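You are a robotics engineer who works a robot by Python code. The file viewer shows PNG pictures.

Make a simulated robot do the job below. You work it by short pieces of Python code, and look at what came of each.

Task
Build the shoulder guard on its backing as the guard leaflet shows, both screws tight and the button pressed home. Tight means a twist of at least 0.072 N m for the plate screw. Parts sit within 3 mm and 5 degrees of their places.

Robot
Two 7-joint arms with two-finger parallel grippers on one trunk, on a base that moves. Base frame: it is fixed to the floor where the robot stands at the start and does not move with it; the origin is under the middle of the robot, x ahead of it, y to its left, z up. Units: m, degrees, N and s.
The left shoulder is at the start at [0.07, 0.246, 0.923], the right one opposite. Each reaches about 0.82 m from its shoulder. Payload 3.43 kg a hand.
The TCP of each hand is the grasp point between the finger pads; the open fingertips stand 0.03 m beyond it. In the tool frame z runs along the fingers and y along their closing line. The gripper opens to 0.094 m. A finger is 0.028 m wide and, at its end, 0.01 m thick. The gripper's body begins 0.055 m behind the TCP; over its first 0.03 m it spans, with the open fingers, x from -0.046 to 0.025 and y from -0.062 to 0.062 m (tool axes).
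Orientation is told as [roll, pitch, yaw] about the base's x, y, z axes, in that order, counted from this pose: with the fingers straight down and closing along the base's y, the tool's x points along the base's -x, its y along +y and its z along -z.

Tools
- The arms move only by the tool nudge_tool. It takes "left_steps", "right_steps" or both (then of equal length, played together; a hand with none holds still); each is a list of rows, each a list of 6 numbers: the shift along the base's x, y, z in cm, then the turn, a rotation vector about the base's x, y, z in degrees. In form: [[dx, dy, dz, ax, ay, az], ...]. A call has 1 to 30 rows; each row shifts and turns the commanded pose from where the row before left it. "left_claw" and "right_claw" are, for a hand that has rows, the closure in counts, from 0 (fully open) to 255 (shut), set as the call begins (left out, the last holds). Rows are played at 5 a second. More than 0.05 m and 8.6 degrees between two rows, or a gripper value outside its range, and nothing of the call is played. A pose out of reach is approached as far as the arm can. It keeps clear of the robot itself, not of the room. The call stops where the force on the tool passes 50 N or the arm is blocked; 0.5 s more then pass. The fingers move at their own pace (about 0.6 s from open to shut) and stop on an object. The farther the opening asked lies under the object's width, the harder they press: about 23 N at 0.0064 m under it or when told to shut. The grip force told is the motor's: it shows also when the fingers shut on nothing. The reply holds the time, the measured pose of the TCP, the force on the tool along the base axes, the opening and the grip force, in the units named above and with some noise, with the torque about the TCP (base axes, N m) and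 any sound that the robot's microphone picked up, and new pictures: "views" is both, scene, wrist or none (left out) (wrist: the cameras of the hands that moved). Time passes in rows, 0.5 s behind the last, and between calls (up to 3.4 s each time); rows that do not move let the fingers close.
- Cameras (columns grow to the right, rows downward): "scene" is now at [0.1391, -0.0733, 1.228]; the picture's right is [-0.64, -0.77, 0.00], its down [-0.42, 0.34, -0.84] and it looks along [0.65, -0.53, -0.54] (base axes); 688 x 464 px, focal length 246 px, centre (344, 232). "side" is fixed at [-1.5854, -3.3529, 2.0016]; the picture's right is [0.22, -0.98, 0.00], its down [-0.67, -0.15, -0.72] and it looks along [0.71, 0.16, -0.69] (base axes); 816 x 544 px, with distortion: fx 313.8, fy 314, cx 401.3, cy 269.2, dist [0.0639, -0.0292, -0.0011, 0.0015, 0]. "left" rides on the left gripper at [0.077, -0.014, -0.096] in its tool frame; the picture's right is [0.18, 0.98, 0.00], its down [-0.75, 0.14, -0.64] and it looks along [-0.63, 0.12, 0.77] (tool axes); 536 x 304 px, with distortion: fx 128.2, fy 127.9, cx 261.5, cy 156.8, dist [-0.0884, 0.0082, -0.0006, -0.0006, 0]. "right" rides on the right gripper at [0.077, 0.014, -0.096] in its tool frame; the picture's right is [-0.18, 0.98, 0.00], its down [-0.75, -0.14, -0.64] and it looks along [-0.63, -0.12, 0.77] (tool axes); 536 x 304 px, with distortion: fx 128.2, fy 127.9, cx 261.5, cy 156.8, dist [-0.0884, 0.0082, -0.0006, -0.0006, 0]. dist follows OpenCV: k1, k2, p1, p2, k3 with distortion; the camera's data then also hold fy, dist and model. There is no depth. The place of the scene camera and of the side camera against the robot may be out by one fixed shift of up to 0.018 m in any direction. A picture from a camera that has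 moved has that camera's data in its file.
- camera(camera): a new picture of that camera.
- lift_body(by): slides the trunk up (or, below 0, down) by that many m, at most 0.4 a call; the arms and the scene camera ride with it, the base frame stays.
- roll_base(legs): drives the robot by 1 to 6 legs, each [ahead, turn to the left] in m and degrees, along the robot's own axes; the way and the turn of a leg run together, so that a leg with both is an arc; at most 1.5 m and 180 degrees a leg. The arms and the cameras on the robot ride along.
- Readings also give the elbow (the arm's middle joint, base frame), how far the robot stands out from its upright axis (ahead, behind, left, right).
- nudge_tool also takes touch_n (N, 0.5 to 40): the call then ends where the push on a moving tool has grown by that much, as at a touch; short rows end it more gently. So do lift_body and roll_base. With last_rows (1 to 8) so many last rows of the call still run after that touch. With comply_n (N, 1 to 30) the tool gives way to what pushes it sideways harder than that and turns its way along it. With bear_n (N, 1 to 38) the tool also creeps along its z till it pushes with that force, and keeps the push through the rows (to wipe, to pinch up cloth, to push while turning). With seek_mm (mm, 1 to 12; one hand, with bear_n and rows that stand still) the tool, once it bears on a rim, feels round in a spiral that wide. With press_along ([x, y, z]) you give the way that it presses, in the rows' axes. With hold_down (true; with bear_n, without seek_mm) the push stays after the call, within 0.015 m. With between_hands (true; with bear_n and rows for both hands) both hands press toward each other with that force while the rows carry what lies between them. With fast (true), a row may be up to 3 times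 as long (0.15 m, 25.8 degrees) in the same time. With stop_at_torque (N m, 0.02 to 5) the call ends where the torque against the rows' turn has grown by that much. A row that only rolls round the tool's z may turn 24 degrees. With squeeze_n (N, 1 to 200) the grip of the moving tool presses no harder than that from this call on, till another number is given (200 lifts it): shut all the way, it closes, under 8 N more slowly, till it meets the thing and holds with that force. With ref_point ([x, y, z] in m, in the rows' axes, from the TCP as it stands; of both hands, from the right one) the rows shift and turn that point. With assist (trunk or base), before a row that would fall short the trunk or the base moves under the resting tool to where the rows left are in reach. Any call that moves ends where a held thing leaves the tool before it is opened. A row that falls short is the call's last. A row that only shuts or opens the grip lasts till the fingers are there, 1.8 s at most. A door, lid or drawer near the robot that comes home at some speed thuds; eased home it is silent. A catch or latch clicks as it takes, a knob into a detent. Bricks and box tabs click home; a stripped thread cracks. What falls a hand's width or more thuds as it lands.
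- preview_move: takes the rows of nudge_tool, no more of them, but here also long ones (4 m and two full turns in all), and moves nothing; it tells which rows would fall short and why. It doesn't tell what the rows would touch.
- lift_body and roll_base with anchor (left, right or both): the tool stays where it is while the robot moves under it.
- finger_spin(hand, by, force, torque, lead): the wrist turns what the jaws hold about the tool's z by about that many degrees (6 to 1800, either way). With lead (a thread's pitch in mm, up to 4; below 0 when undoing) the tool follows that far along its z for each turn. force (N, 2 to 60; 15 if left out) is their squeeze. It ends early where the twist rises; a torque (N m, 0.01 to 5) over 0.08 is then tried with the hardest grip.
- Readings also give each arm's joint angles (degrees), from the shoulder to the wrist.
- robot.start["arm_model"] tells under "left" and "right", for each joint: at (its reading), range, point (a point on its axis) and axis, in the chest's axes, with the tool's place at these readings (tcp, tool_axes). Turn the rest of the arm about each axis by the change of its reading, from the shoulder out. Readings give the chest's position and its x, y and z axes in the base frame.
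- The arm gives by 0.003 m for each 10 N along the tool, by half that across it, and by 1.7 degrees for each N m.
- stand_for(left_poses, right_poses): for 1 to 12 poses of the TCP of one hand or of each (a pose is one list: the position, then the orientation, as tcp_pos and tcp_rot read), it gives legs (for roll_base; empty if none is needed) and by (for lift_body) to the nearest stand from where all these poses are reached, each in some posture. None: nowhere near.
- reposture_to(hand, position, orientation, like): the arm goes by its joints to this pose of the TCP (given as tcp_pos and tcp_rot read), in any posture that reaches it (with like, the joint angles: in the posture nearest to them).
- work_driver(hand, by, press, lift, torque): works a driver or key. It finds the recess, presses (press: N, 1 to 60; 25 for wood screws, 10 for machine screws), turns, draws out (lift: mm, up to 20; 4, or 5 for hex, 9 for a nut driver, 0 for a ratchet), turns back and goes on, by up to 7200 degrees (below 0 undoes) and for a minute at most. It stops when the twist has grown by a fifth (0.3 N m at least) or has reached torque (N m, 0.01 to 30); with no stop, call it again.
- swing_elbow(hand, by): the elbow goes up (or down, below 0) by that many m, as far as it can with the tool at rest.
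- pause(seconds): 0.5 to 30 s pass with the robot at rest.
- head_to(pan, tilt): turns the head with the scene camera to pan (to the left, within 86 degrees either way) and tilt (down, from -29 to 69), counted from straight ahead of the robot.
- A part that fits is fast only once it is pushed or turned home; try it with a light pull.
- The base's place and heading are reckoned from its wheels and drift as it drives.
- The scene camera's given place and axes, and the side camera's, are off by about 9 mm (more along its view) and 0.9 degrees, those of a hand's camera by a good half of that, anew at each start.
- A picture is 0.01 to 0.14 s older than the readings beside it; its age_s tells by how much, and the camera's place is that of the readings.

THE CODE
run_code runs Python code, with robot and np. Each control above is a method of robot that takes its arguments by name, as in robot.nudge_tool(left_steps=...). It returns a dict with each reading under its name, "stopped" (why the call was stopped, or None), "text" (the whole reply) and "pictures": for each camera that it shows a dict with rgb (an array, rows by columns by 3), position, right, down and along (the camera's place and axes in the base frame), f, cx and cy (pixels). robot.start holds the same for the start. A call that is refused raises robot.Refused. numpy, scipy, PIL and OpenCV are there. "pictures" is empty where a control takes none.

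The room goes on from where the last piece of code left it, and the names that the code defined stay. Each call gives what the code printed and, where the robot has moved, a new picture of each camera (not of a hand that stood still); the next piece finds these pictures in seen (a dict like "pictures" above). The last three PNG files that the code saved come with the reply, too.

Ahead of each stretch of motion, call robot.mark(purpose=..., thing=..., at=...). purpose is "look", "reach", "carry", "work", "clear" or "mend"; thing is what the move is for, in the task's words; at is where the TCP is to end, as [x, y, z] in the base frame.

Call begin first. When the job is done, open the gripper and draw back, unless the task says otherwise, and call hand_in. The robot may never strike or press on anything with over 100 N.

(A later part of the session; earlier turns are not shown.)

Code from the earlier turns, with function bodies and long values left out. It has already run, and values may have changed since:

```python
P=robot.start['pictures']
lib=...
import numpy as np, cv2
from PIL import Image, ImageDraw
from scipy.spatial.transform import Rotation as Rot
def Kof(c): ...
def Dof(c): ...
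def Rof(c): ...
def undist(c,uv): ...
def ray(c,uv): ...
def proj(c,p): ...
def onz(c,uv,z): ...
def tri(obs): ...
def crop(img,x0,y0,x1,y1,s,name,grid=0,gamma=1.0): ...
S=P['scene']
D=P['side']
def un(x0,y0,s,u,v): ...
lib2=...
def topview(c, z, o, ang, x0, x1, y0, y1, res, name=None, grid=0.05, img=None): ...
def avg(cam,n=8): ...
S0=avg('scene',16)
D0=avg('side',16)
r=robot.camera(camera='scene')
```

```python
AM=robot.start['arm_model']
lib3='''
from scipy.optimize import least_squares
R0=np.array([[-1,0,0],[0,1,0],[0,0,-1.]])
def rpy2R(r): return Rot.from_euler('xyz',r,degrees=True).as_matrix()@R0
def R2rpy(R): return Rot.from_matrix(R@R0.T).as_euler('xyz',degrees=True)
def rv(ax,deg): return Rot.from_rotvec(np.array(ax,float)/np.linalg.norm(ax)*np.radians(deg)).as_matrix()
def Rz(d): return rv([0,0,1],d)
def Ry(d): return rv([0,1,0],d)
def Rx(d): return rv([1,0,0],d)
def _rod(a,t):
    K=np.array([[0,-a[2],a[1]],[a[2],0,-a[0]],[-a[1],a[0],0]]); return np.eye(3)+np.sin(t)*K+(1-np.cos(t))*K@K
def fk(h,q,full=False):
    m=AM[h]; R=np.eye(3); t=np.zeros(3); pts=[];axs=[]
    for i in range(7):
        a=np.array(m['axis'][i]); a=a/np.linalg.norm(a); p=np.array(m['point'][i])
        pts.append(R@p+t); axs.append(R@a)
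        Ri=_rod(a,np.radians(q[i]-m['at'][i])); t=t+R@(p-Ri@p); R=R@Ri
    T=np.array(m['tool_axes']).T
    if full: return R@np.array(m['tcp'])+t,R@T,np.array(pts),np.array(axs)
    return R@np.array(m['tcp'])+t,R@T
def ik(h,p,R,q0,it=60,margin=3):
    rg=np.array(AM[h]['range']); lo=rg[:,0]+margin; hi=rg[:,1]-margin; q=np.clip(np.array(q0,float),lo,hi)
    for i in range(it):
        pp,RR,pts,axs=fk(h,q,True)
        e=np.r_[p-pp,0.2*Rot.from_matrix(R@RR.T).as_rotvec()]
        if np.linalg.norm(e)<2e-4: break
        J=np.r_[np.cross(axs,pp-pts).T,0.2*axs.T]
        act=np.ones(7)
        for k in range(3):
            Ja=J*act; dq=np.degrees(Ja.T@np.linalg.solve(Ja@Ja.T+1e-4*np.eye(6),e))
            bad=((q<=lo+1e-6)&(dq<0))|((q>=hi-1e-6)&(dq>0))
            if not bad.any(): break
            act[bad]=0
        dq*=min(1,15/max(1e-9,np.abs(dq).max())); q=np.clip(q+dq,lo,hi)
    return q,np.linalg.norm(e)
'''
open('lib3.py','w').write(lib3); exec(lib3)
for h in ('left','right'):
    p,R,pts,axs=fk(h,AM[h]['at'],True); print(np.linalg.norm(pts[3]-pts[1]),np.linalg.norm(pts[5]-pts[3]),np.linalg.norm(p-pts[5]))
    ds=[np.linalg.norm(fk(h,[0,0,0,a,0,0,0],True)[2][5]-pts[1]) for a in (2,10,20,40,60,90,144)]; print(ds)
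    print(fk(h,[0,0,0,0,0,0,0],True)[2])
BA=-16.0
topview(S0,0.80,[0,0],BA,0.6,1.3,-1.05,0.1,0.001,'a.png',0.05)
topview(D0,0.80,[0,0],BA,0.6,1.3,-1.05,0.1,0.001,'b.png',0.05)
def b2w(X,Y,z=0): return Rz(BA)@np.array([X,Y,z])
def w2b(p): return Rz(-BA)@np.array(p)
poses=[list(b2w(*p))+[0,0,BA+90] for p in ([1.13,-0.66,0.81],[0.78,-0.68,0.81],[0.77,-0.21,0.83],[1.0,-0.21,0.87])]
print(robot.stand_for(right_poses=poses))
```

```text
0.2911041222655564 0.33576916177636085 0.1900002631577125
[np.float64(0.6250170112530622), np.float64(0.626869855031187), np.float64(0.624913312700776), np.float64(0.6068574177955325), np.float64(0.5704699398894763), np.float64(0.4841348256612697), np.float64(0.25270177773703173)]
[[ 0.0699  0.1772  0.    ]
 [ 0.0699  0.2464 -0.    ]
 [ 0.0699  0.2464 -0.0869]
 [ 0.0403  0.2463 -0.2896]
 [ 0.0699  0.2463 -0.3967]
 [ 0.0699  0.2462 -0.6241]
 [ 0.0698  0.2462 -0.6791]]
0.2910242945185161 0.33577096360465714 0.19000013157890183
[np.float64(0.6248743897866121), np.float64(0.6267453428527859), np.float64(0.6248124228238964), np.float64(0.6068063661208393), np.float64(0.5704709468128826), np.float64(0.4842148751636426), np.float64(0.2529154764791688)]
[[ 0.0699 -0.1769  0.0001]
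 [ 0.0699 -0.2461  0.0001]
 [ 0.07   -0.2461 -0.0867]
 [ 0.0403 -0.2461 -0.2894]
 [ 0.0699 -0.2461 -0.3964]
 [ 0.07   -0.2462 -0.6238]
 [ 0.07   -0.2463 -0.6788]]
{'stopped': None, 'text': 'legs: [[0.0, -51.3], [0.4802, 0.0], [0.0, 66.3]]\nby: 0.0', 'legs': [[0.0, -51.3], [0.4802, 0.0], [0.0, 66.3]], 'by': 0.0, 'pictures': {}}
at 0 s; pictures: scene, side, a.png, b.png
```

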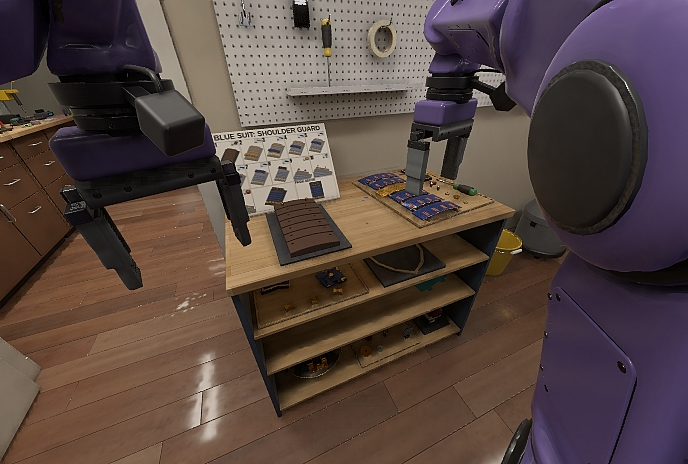

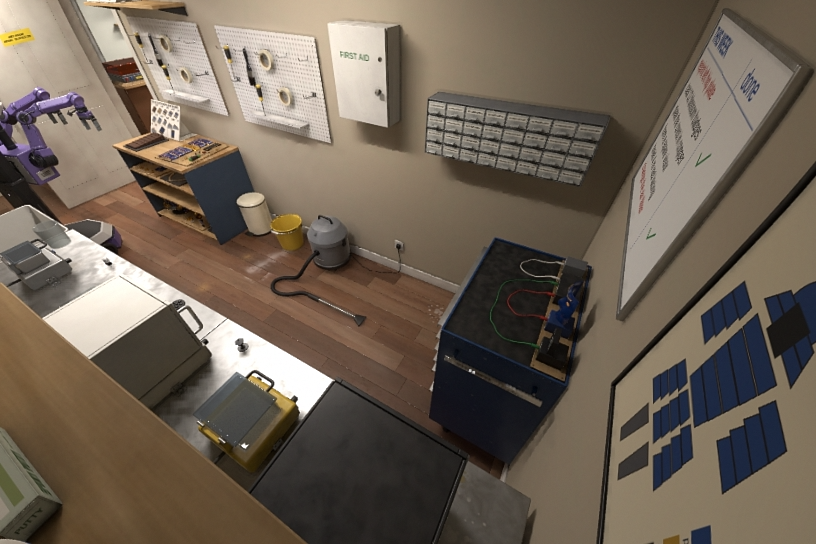

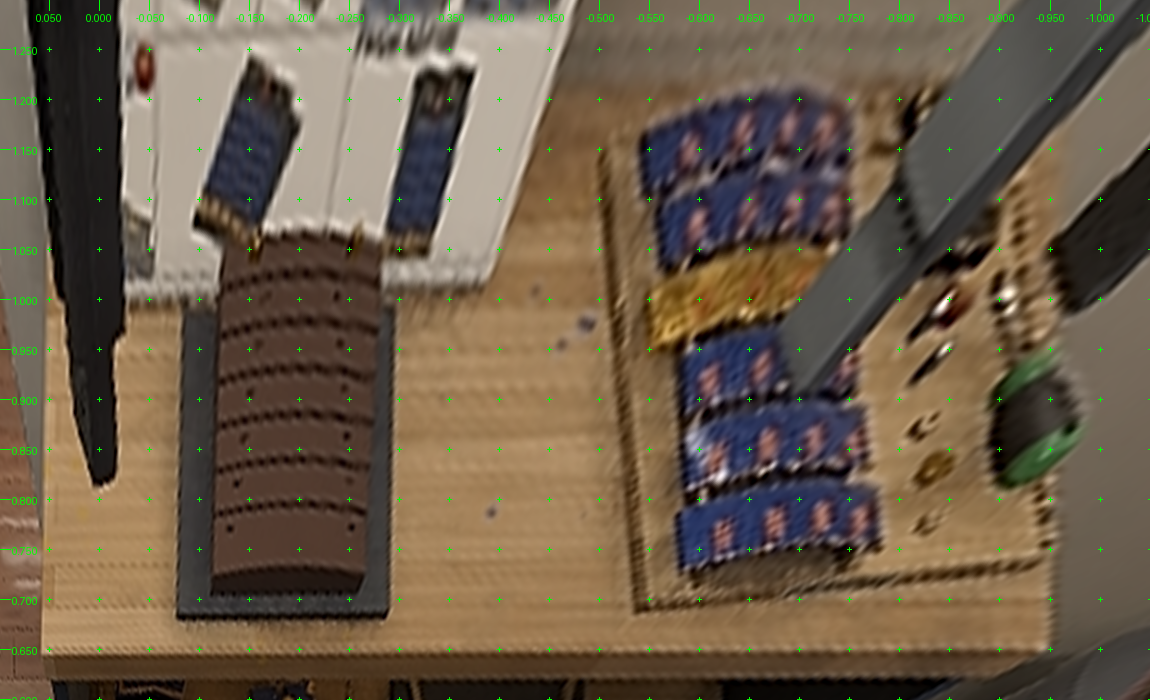

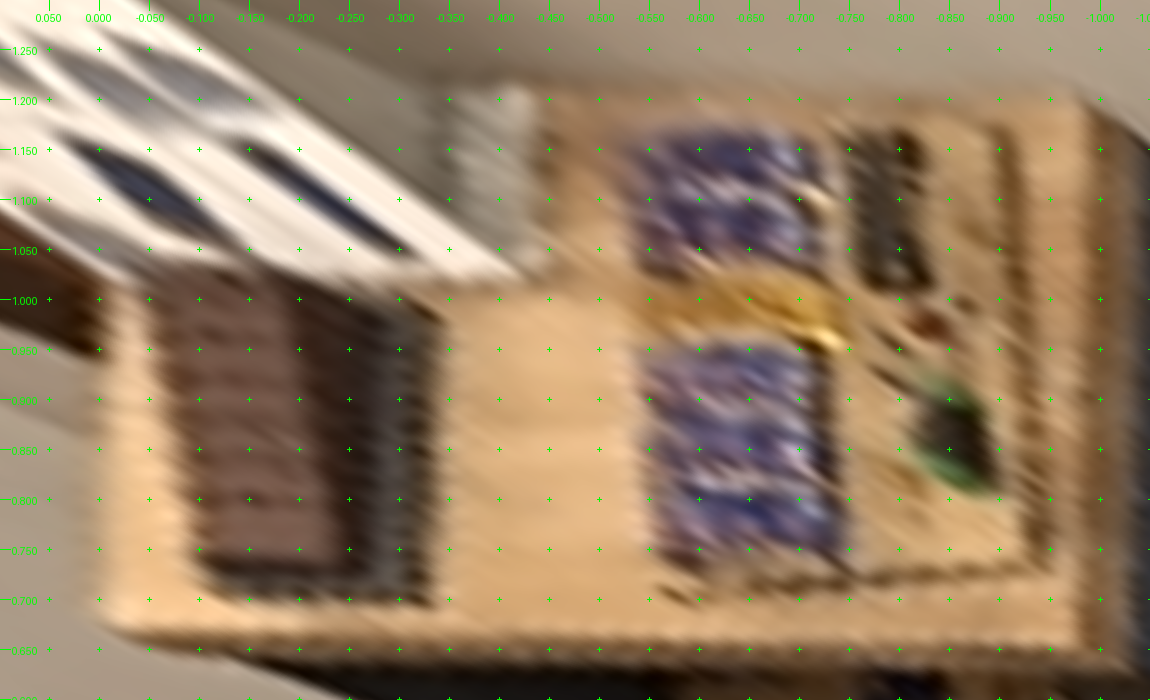

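```python
rng=np.random.default_rng(0)
def reach_b(stand,zc,p,Rb,h='right',seeds=None):
    X,Y,H=stand
    Rr=Rz(H); pc=Rr.T@(np.array(p)-[X,Y,zc]); Rc=Rr.T@Rb
    sols=[]
    for s in seeds:
        q,e=ik(h,pc,Rc,s)
        if e<1e-3: sols.append(q)
    return sols
seeds=[AM['right']['at'],[90,30,-40,60,50,-110,0],[60,60,-60,60,-50,110,0],[100,40,-80,50,90,-130,0]]
T=[([1.13,-0.63,0.81],90),([1.13,-0.63,0.81],-90),([1.09,-0.79,0.81],0),([0.77,-0.66,0.81],90),([0.77,-0.66,0.81],-90),([0.76,-0.19,0.83],90),([0.76,-0.19,0.83],-90),([1.0,-0.19,0.87],90),([1.0,-0.19,0.87],-90),([1.0,-0.15,1.03],0),([0.87,-0.88,0.81],0)]
for stand in ([0.365,-0.36,35],[0.365,-0.38,45]):
  for zc in (0.92,1.02,1.12):
    print(stand,zc)
    for p,yw in T:
        s=reach_b(stand,zc,p,rpy2R([0,0,yw]),seeds=seeds)
        print('  ',p,yw,len(s),np.round(s[0]) if s else None)
```

```text
[0.365, -0.36, 35] 0.92
   [1.13, -0.63, 0.81] 90 4 [135.  32. -36.  54.  32. -87. -79.]
   [1.13, -0.63, 0.81] -90 3 [121.  21. -60.  54.  69. -94.  91.]
   [1.09, -0.79, 0.81] 0 4 [135.  43. -57.  47.  47. -92.  -7.]
   [0.77, -0.66, 0.81] 90 0 None
   [0.77, -0.66, 0.81] -90 0 None
   [0.76, -0.19, 0.83] 90 3 [167.  -5.  24. 112.  16. -63. -13.]
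   [0.76, -0.19, 0.83] -90 4 [167.  -5.  24. 112.  16. -63. 167.]
   [1.0, -0.19, 0.87] 90 3 [135. -15. -20.  62.  54. -94. -37.]
   [1.0, -0.19, 0.87] -90 4 [133. -20. -28.  62.  63. -96. 140.]
   [1.0, -0.15, 1.03] 0 0 None
   [0.87, -0.88, 0.81] 0 4 [165.  30. -86.  92.  34. -69. -41.]
[0.365, -0.36, 35] 1.02
   [1.13, -0.63, 0.81] 90 4 [126.  35. -32.  57.  29. -73. -85.]
   [1.13, -0.63, 0.81] -90 3 [112.  23. -55.  57.  70. -82.  84.]
   [1.09, -0.79, 0.81] 0 4 [124.  46. -50.  50.  46. -79. -14.]
   [0.77, -0.66, 0.81] 90 0 None
   [0.77, -0.66, 0.81] -90 0 None
   [0.76, -0.19, 0.83] 90 3 [159. -20.  18. 115.  30. -46. -33.]
   [0.76, -0.19, 0.83] -90 4 [159. -20.  18. 115.  30. -46. 147.]
   [1.0, -0.19, 0.87] 90 3 [129. -17. -20.  69.  51. -78. -45.]
   [1.0, -0.19, 0.87] -90 4 [127. -20. -24.  69.  56. -80. 133.]
   [1.0, -0.15, 1.03] 0 3 [ 128.  -16.  -28.   40.   70. -115.   68.]
   [0.87, -0.88, 0.81] 0 4 [161.  40. -82.  93.  34. -54. -48.]
[0.365, -0.36, 35] 1.12
   [1.13, -0.63, 0.81] 90 4 [110.  40. -23.  51.  29. -64. -88.]
   [1.13, -0.63, 0.81] -90 3 [ 99.  27. -48.  51.  71. -73.  81.]
   [1.09, -0.79, 0.81] 0 4 [106.  52. -35.  43.  46. -71. -16.]
   [0.77, -0.66, 0.81] 90 3 [ 163.   34.  -64.  139.   18.   -4. -139.]
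   [0.77, -0.66, 0.81] -90 4 [155.  30. -61. 139.  73. -11.  -7.]
   [0.76, -0.19, 0.83] 90 3 [141. -20.  17. 112.  18. -29. -31.]
   [0.76, -0.19, 0.83] -90 4 [141. -20.  17. 112.  18. -29. 149.]
   [1.0, -0.19, 0.87] 90 3 [118. -17. -20.  68.  49. -66. -50.]
   [1.0, -0.19, 0.87] -90 4 [117. -20. -24.  68.  55. -67. 127.]
   [1.0, -0.15, 1.03] 0 3 [127. -18. -23.  55.  58. -93.  56.]
   [0.87, -0.88, 0.81] 0 4 [154.  53. -75.  89.  34. -43. -54.]
[0.365, -0.38, 45] 0.92
   [1.13, -0.63, 0.81] 90 4 [149.  38. -48.  64.  26. -81. -81.]
   [1.13, -0.63, 0.81] -90 4 [128.  27. -68.  64.  67. -90.  85.]
   [1.09, -0.79, 0.81] 0 4 [149.  47. -71.  54.  42. -88. -11.]
   [0.77, -0.66, 0.81] 90 0 None
   [0.77, -0.66, 0.81] -90 0 None
   [0.76, -0.19, 0.83] 90 0 None
   [0.76, -0.19, 0.83] -90 0 None
   [1.0, -0.19, 0.87] 90 3 [141. -11. -26.  73.  51. -88. -41.]
   [1.0, -0.19, 0.87] -90 4 [134. -20. -41.  73.  70. -95. 134.]
   [1.0, -0.15, 1.03] 0 3 [ 132.   -4.  -31.   27.   79. -137.   86.]
   [0.87, -0.88, 0.81] 0 4 [ 167.   33. -103.   92.   43.  -71.  -49.]
[0.365, -0.38, 45] 1.02
   [1.13, -0.63, 0.81] 90 4 [139.  43. -43.  66.  23. -68. -87.]
   [1.13, -0.63, 0.81] -90 3 [118.  30. -61.  66.  68. -77.  77.]
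   [1.09, -0.79, 0.81] 0 4 [140.  54. -64.  57.  41. -74. -18.]
   [0.77, -0.66, 0.81] 90 0 None
   [0.77, -0.66, 0.81] -90 0 None
   [0.76, -0.19, 0.83] 90 3 [161. -20.  10. 122.  37. -44. -37.]
   [0.76, -0.19, 0.83] -90 4 [161. -20.  10. 122.  37. -44. 143.]
   [1.0, -0.19, 0.87] 90 3 [133. -11. -24.  79.  49. -72. -49.]
   [1.0, -0.19, 0.87] -90 4 [128. -20. -37.  79.  66. -79. 125.]
   [1.0, -0.15, 1.03] 0 3 [ 134.  -15.  -38.   56.   70. -109.   60.]
   [0.87, -0.88, 0.81] 0 4 [167.  44. -99.  94.  42. -56. -56.]
[0.365, -0.38, 45] 1.12
   [1.13, -0.63, 0.81] 90 4 [123.  51. -31.  61.  21. -58. -90.]
   [1.13, -0.63, 0.81] -90 3 [105.  35. -51.  61.  69. -68.  74.]
   [1.09, -0.79, 0.81] 0 4 [123.  63. -47.  51.  38. -65. -20.]
   [0.77, -0.66, 0.81] 90 2 [  35.  -14.  -78.  141. -100.  154.  -50.]
   [0.77, -0.66, 0.81] -90 4 [167.  36. -80. 141.  78.  -8. -21.]
   [0.76, -0.19, 0.83] 90 3 [143. -20.   9. 118.  34. -27. -44.]
   [0.76, -0.19, 0.83] -90 4 [143. -20.   9. 118.  34. -27. 136.]
   [1.0, -0.19, 0.87] 90 4 [122. -10. -22.  79.  47. -60. -55.]
   [1.0, -0.19, 0.87] -90 4 [116. -20. -37.  78.  69. -68. 119.]
   [1.0, -0.15, 1.03] 0 3 [129. -18. -36.  68.  66. -91.  48.]
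   [0.87, -0.88, 0.81] 0 4 [167.  57. -96.  90.  42. -44. -62.]
at 0 s; pictures: none, as the robot has not moved
```

```python
L0=avg('left',8); R0c=avg('right',8)
a=crop(L0,230,0,350,60,8,None,10); b=crop(R0c,270,0,390,60,8,None,10)
im=Image.new('RGB',(960,960)); im.paste(a,(0,0)); im.paste(b,(0,480)); im.save('a.png')
topview(R0c,0.0,[0,0],BA,-0.3,1.0,-1.3,0.5,0.002,'b.png',0.1)
for uv in ([280,417],[459,336]): print(w2b(onz(S0,uv,0.0)))
```

```text
[0.68   0.0367 0.    ]
[ 0.6695 -0.9545  0.    ]
at 0 s; pictures: a.png, b.png
```

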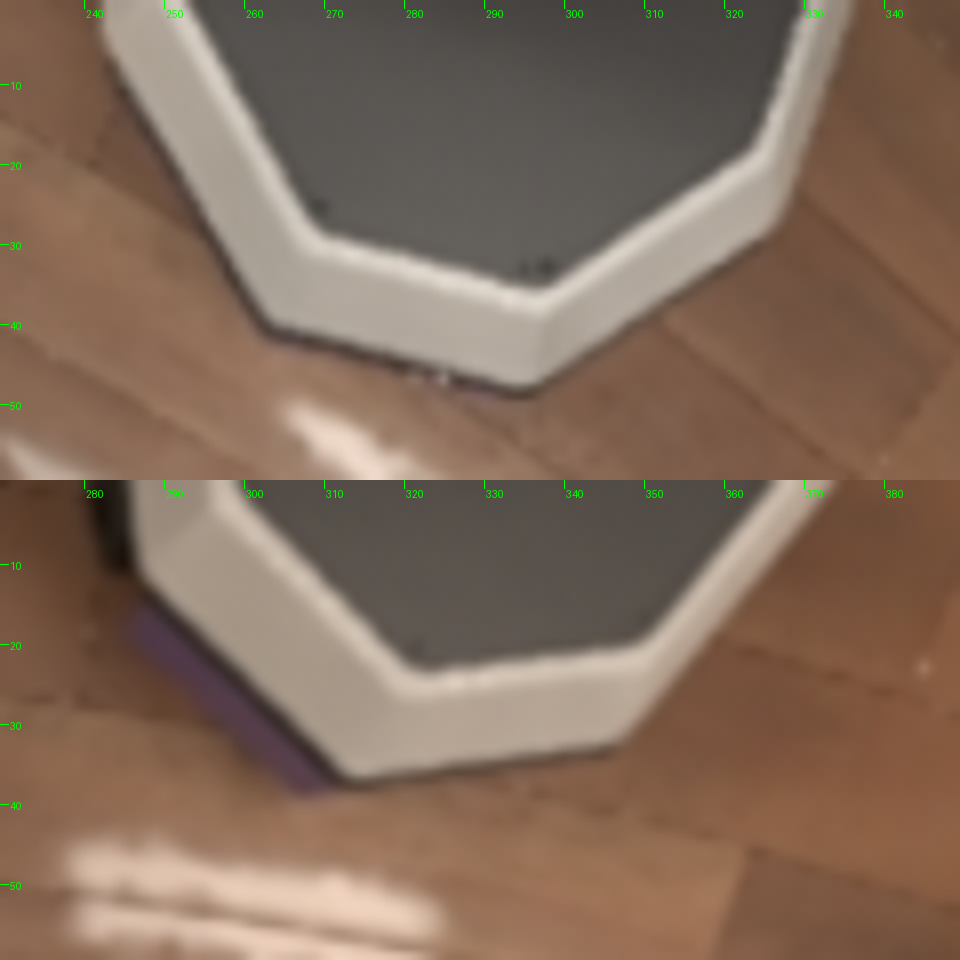

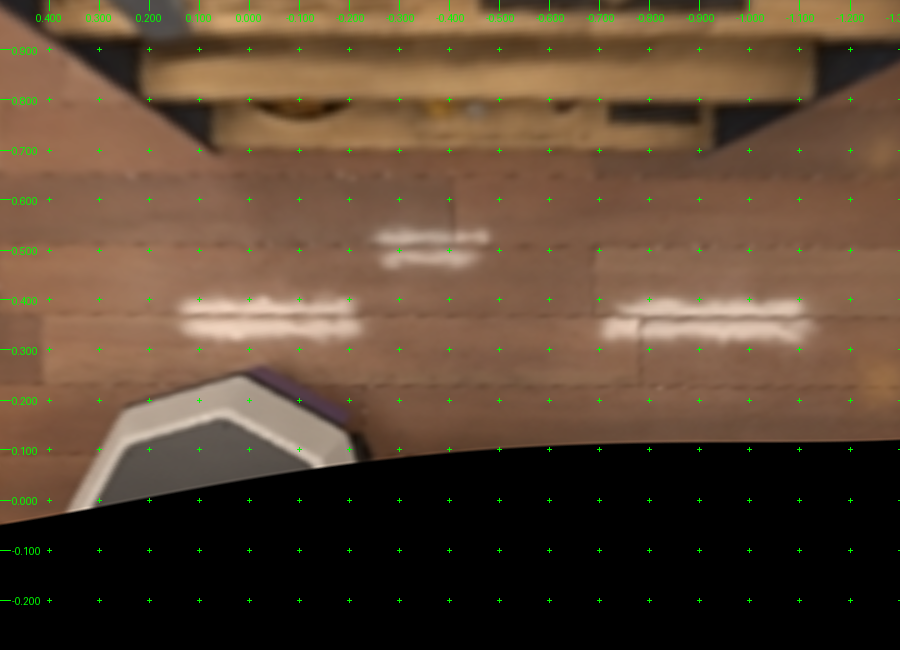

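```python
for ul,ur in (([263,40],[313,37]),([295,48.5],[347,33]),([242.5,3],[287,11])):
    p,e=tri([(L0,ul),(R0c,ur)]); print(p,np.hypot(*p[:2]),e)
print(onz(R0c,[282,10],0.08),onz(R0c,[286,19],0.08),onz(R0c,[307,39],0.08))
```

```text
[ 0.2524 -0.0955  0.1287] 0.26988962961685303 [array([ 0. , -0.2]), array([-0. ,  0.2])]
[0.2561 0.1137 0.1507] 0.2802292569326215 [array([ 0.1, -0.3]), array([-0.1,  0.3])]
[ 0.097  -0.2458  0.1298] 0.26423815680657925 [array([-0.1,  0.5]), array([ 0. , -0.5])]
[ 0.0803 -0.2667  0.08  ] [ 0.129  -0.2475  0.08  ] [ 0.2552 -0.1197  0.08  ]
at 0 s; pictures: none, as the robot has not moved
```

```python
tgt=b2w(0.36,-0.34); cur=np.array([-0.0025,-0.0009,0]); d=tgt-cur
brg=np.degrees(np.arctan2(d[1],d[0])); dist=np.hypot(d[0],d[1]); print(brg,dist)
robot.mark(purpose='reach',thing='the bench with the shoulder guard parts',at=list(map(float,b2w(0.92,-0.50,1.077))))
r=robot.roll_base(legs=[[0,float(brg-0.2)],[float(dist),0],[0,float(19-brg)]])
print(r['text'])
```

```text
-59.06177063146424 0.4956832076874468
clock: 9.1
left_tcp_pos: [0.672, -0.3754, 1.082]
left_tcp_rot: [-0.1, -0.1, 17.9]
left_wrist_force: [0.3, -0.4, 0.0]
left_ft_torque: [-0.01, -0.04, 0.02]
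left_opening: 0.0941
left_grasp_force: 0.1
left_joint angles: [142.1, -5.9, 77.6, 51.9, 88.8, 139.2, -172.3]
left_elbow: [0.4351, -0.1786, 1.1447]
right_tcp_pos: [0.7511, -0.7426, 1.0762]
right_tcp_rot: [0.0, 0.0, 17.8]
right_wrist_force: [0.1, -0.3, -0.3]
right_ft_torque: [0.0, -0.03, 0.02]
right_opening: 0.0939
right_grasp_force: 0.1
right_joint angles: [169.6, -9.7, -47.8, 84.0, 54.0, -118.1, -5.6]
right_elbow: [0.4556, -0.5946, 1.203]
trunk travel left (down, up): [-0.503, 0.337]
robot x, y, heading: [0.2526, -0.432, 17.6]
stands out: [0.471, 0.272, 0.309, 0.511]
chest position: [0.2527, -0.4306, 0.9227]
chest axes: [[0.9525, 0.3047, -0.0001], [-0.3047, 0.9525, 0.0001], [0.0002, -0.0001, 1.0]]
head pan, tilt: [-39.5, 32.7]
at 9 s; pictures: scene, right, left, side
```

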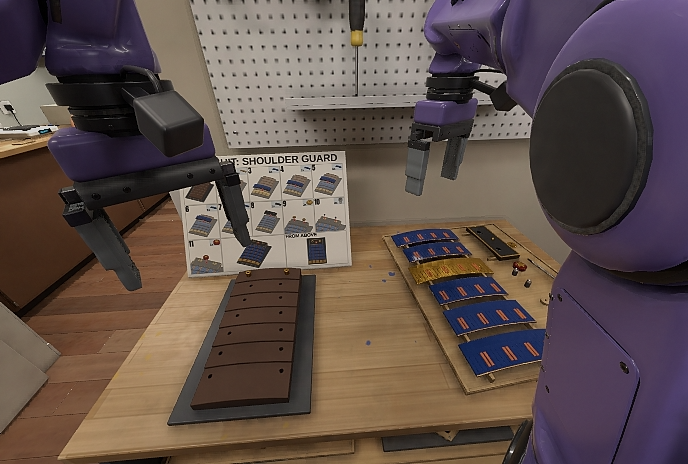

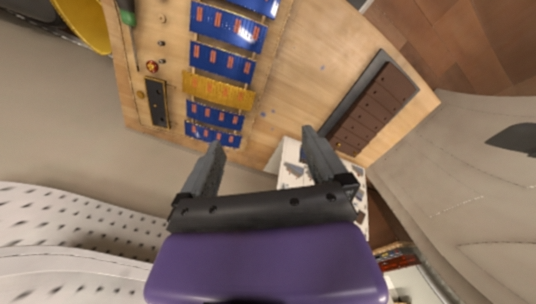

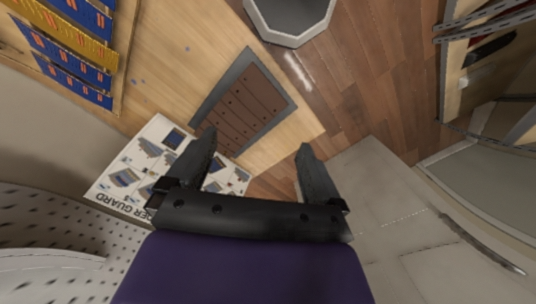

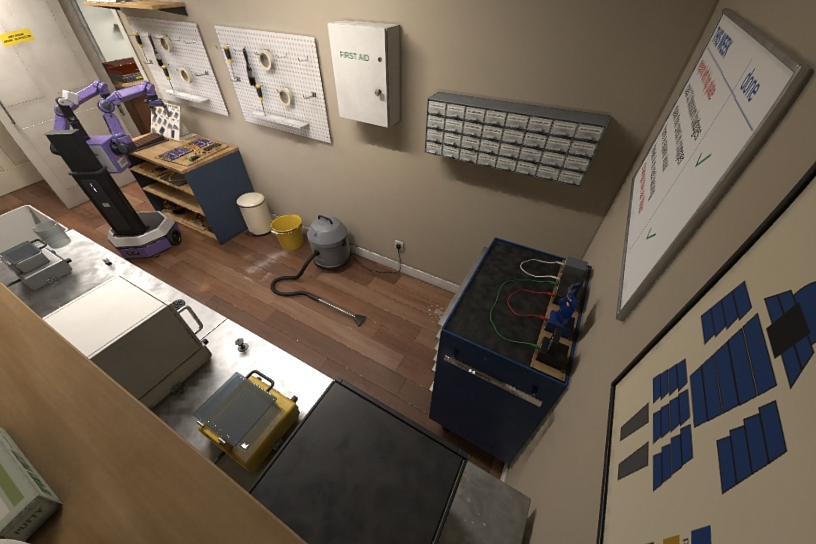

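```python
S1=avg('scene',16); L1=avg('left',12); R1=avg('right',12); D1=avg('side',4)
crop(S1,180,145,360,285,7,'a.png',10)
crop(S1,380,215,560,400,6,'b.png',10)
crop(S1,160,255,330,430,6,'c.png',10)
```

```text
at 9 s; pictures: a.png, b.png, c.png
```

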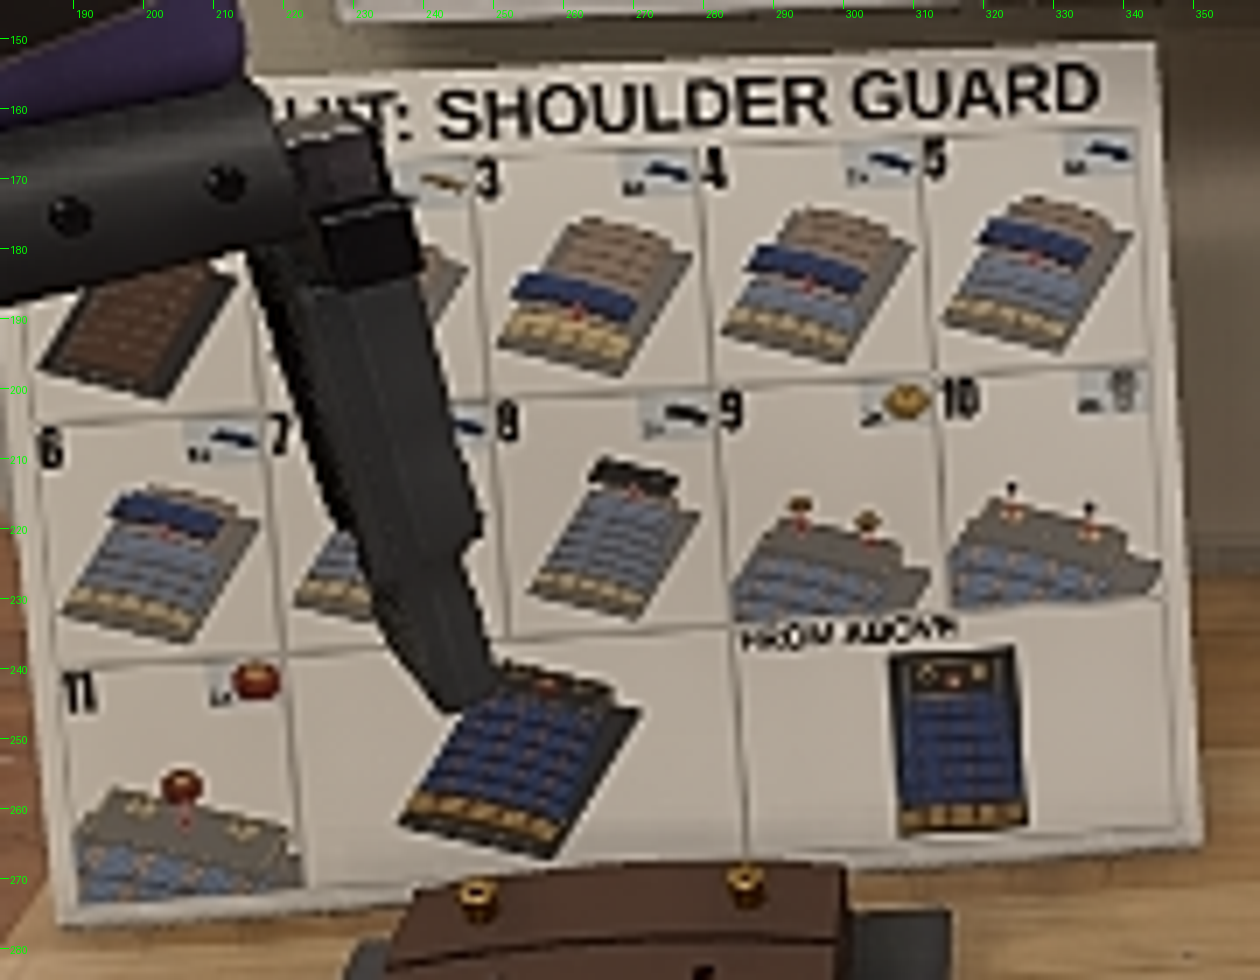

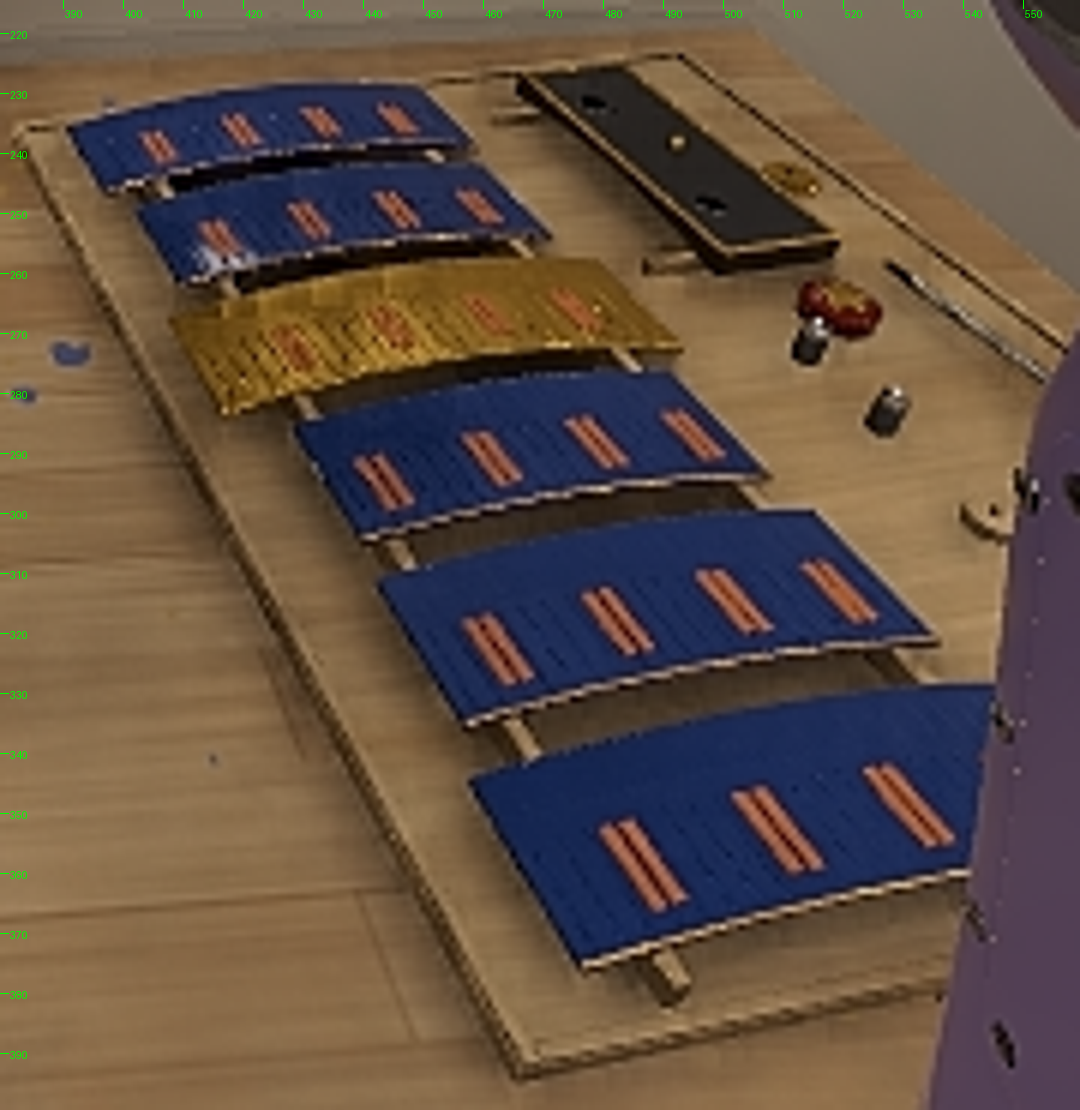

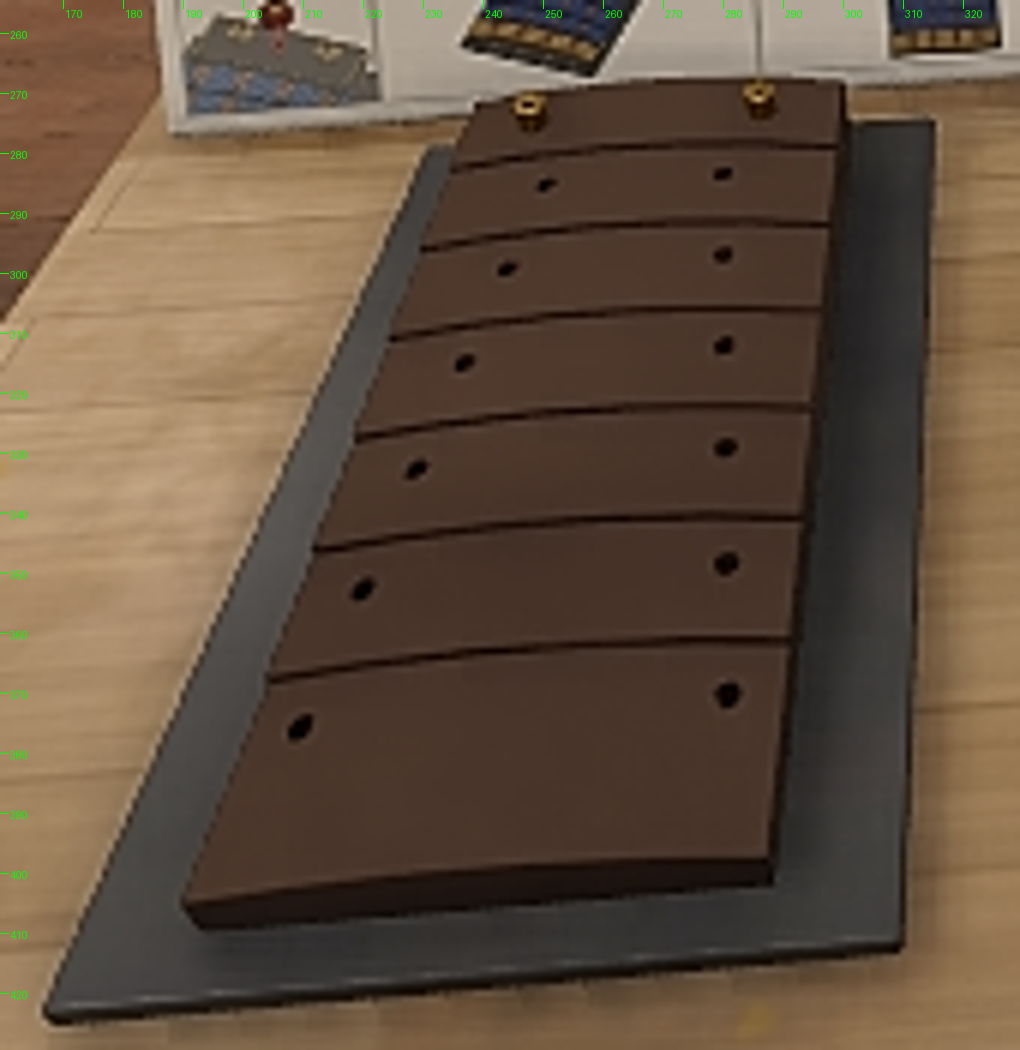

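```python
topview(R1,0.805,[0,0],BA,0.65,1.25,-1.0,-0.45,0.0006,'a.png',0.05)
topview(S1,0.805,[0,0],BA,0.65,1.25,-1.0,-0.45,0.0006,'b.png',0.05)
crop(R1,105,0,300,160,6,'c.png',10)
```

```text
at 9 s; pictures: a.png, b.png, c.png
```

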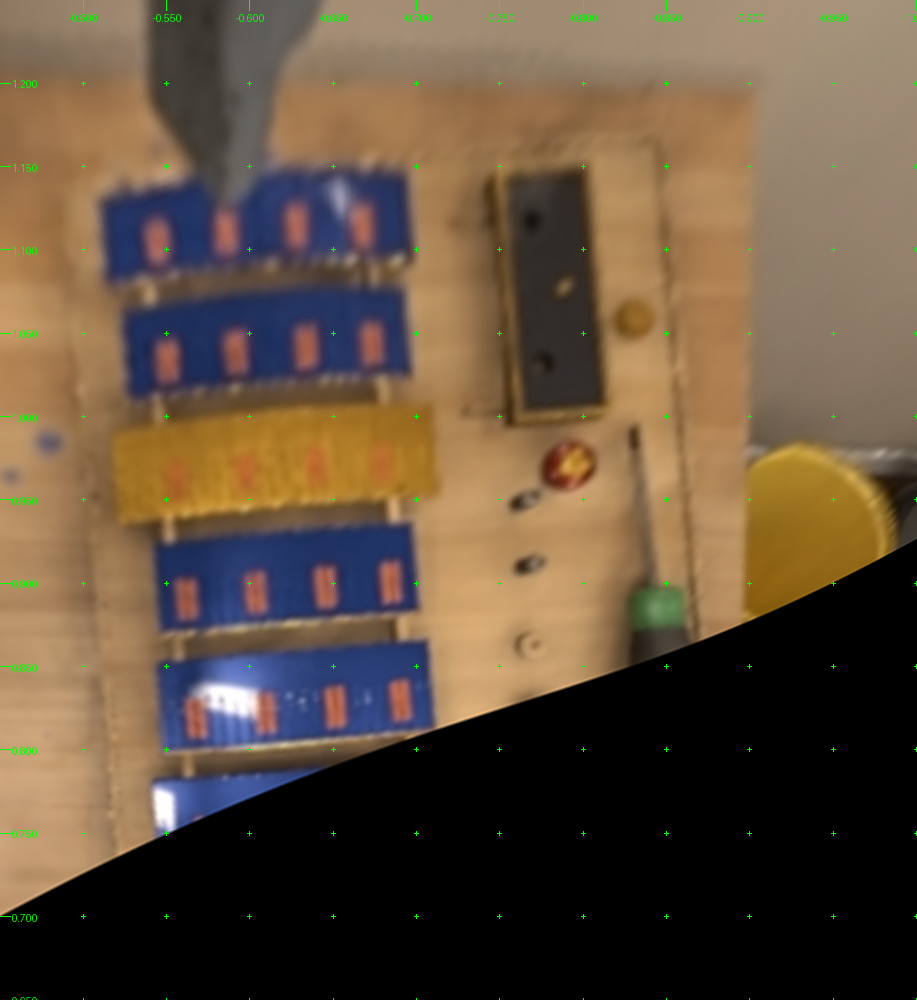

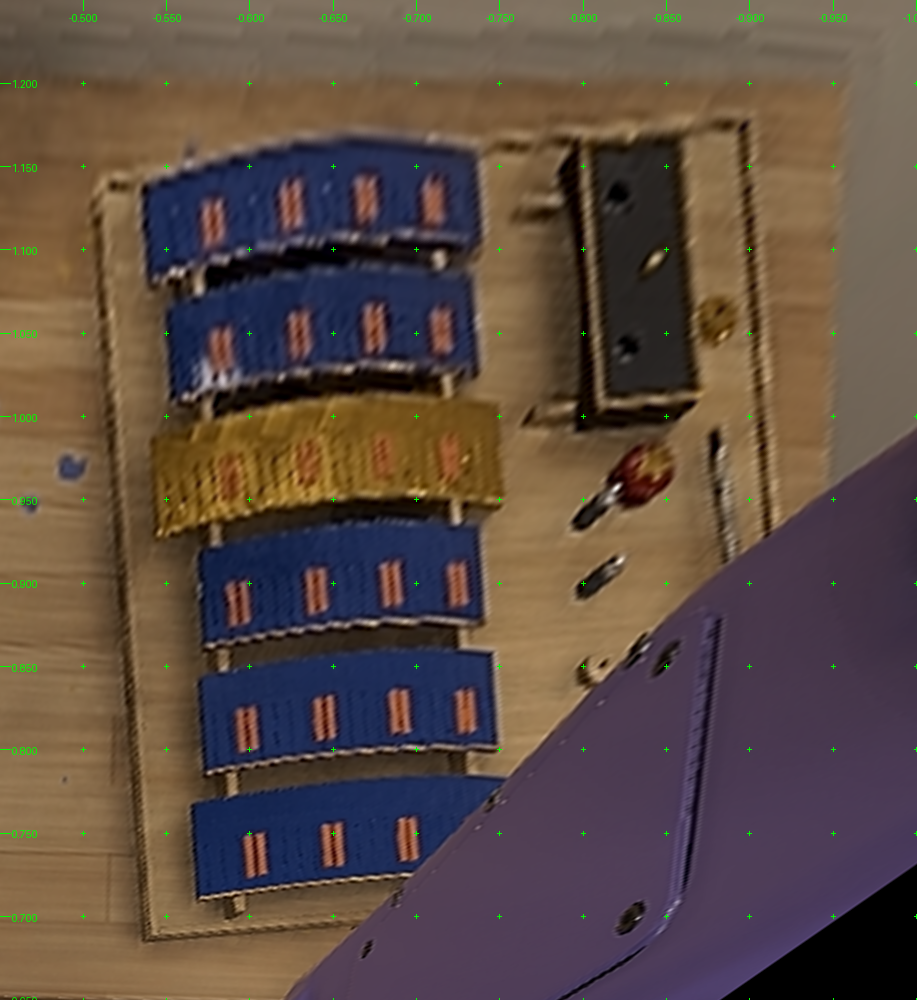

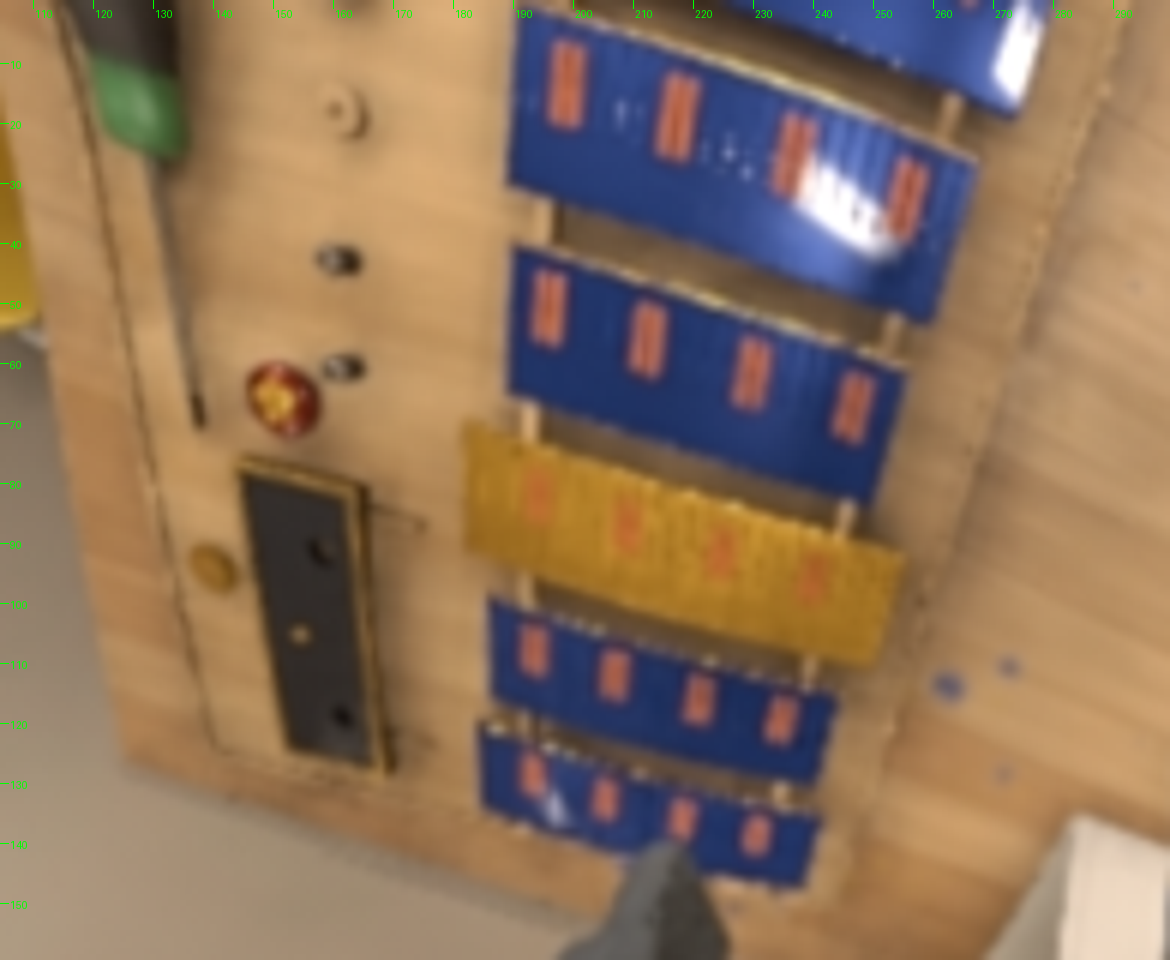

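```python
crop(L1,180,40,305,165,8,'a.png',10,0.7)
crop(R1,310,40,430,165,8,'b.png',10,0.7)
crop(L1,75,105,260,230,6,'c.png',10)
for c in (S1,L1,R1): print(w2b(c['position']))
```

```text
[ 0.5185 -0.3277  1.228 ]
[ 0.694  -0.229   1.1772]
[ 0.8546 -0.5382  1.1724]
at 9 s; pictures: a.png, b.png, c.png
```

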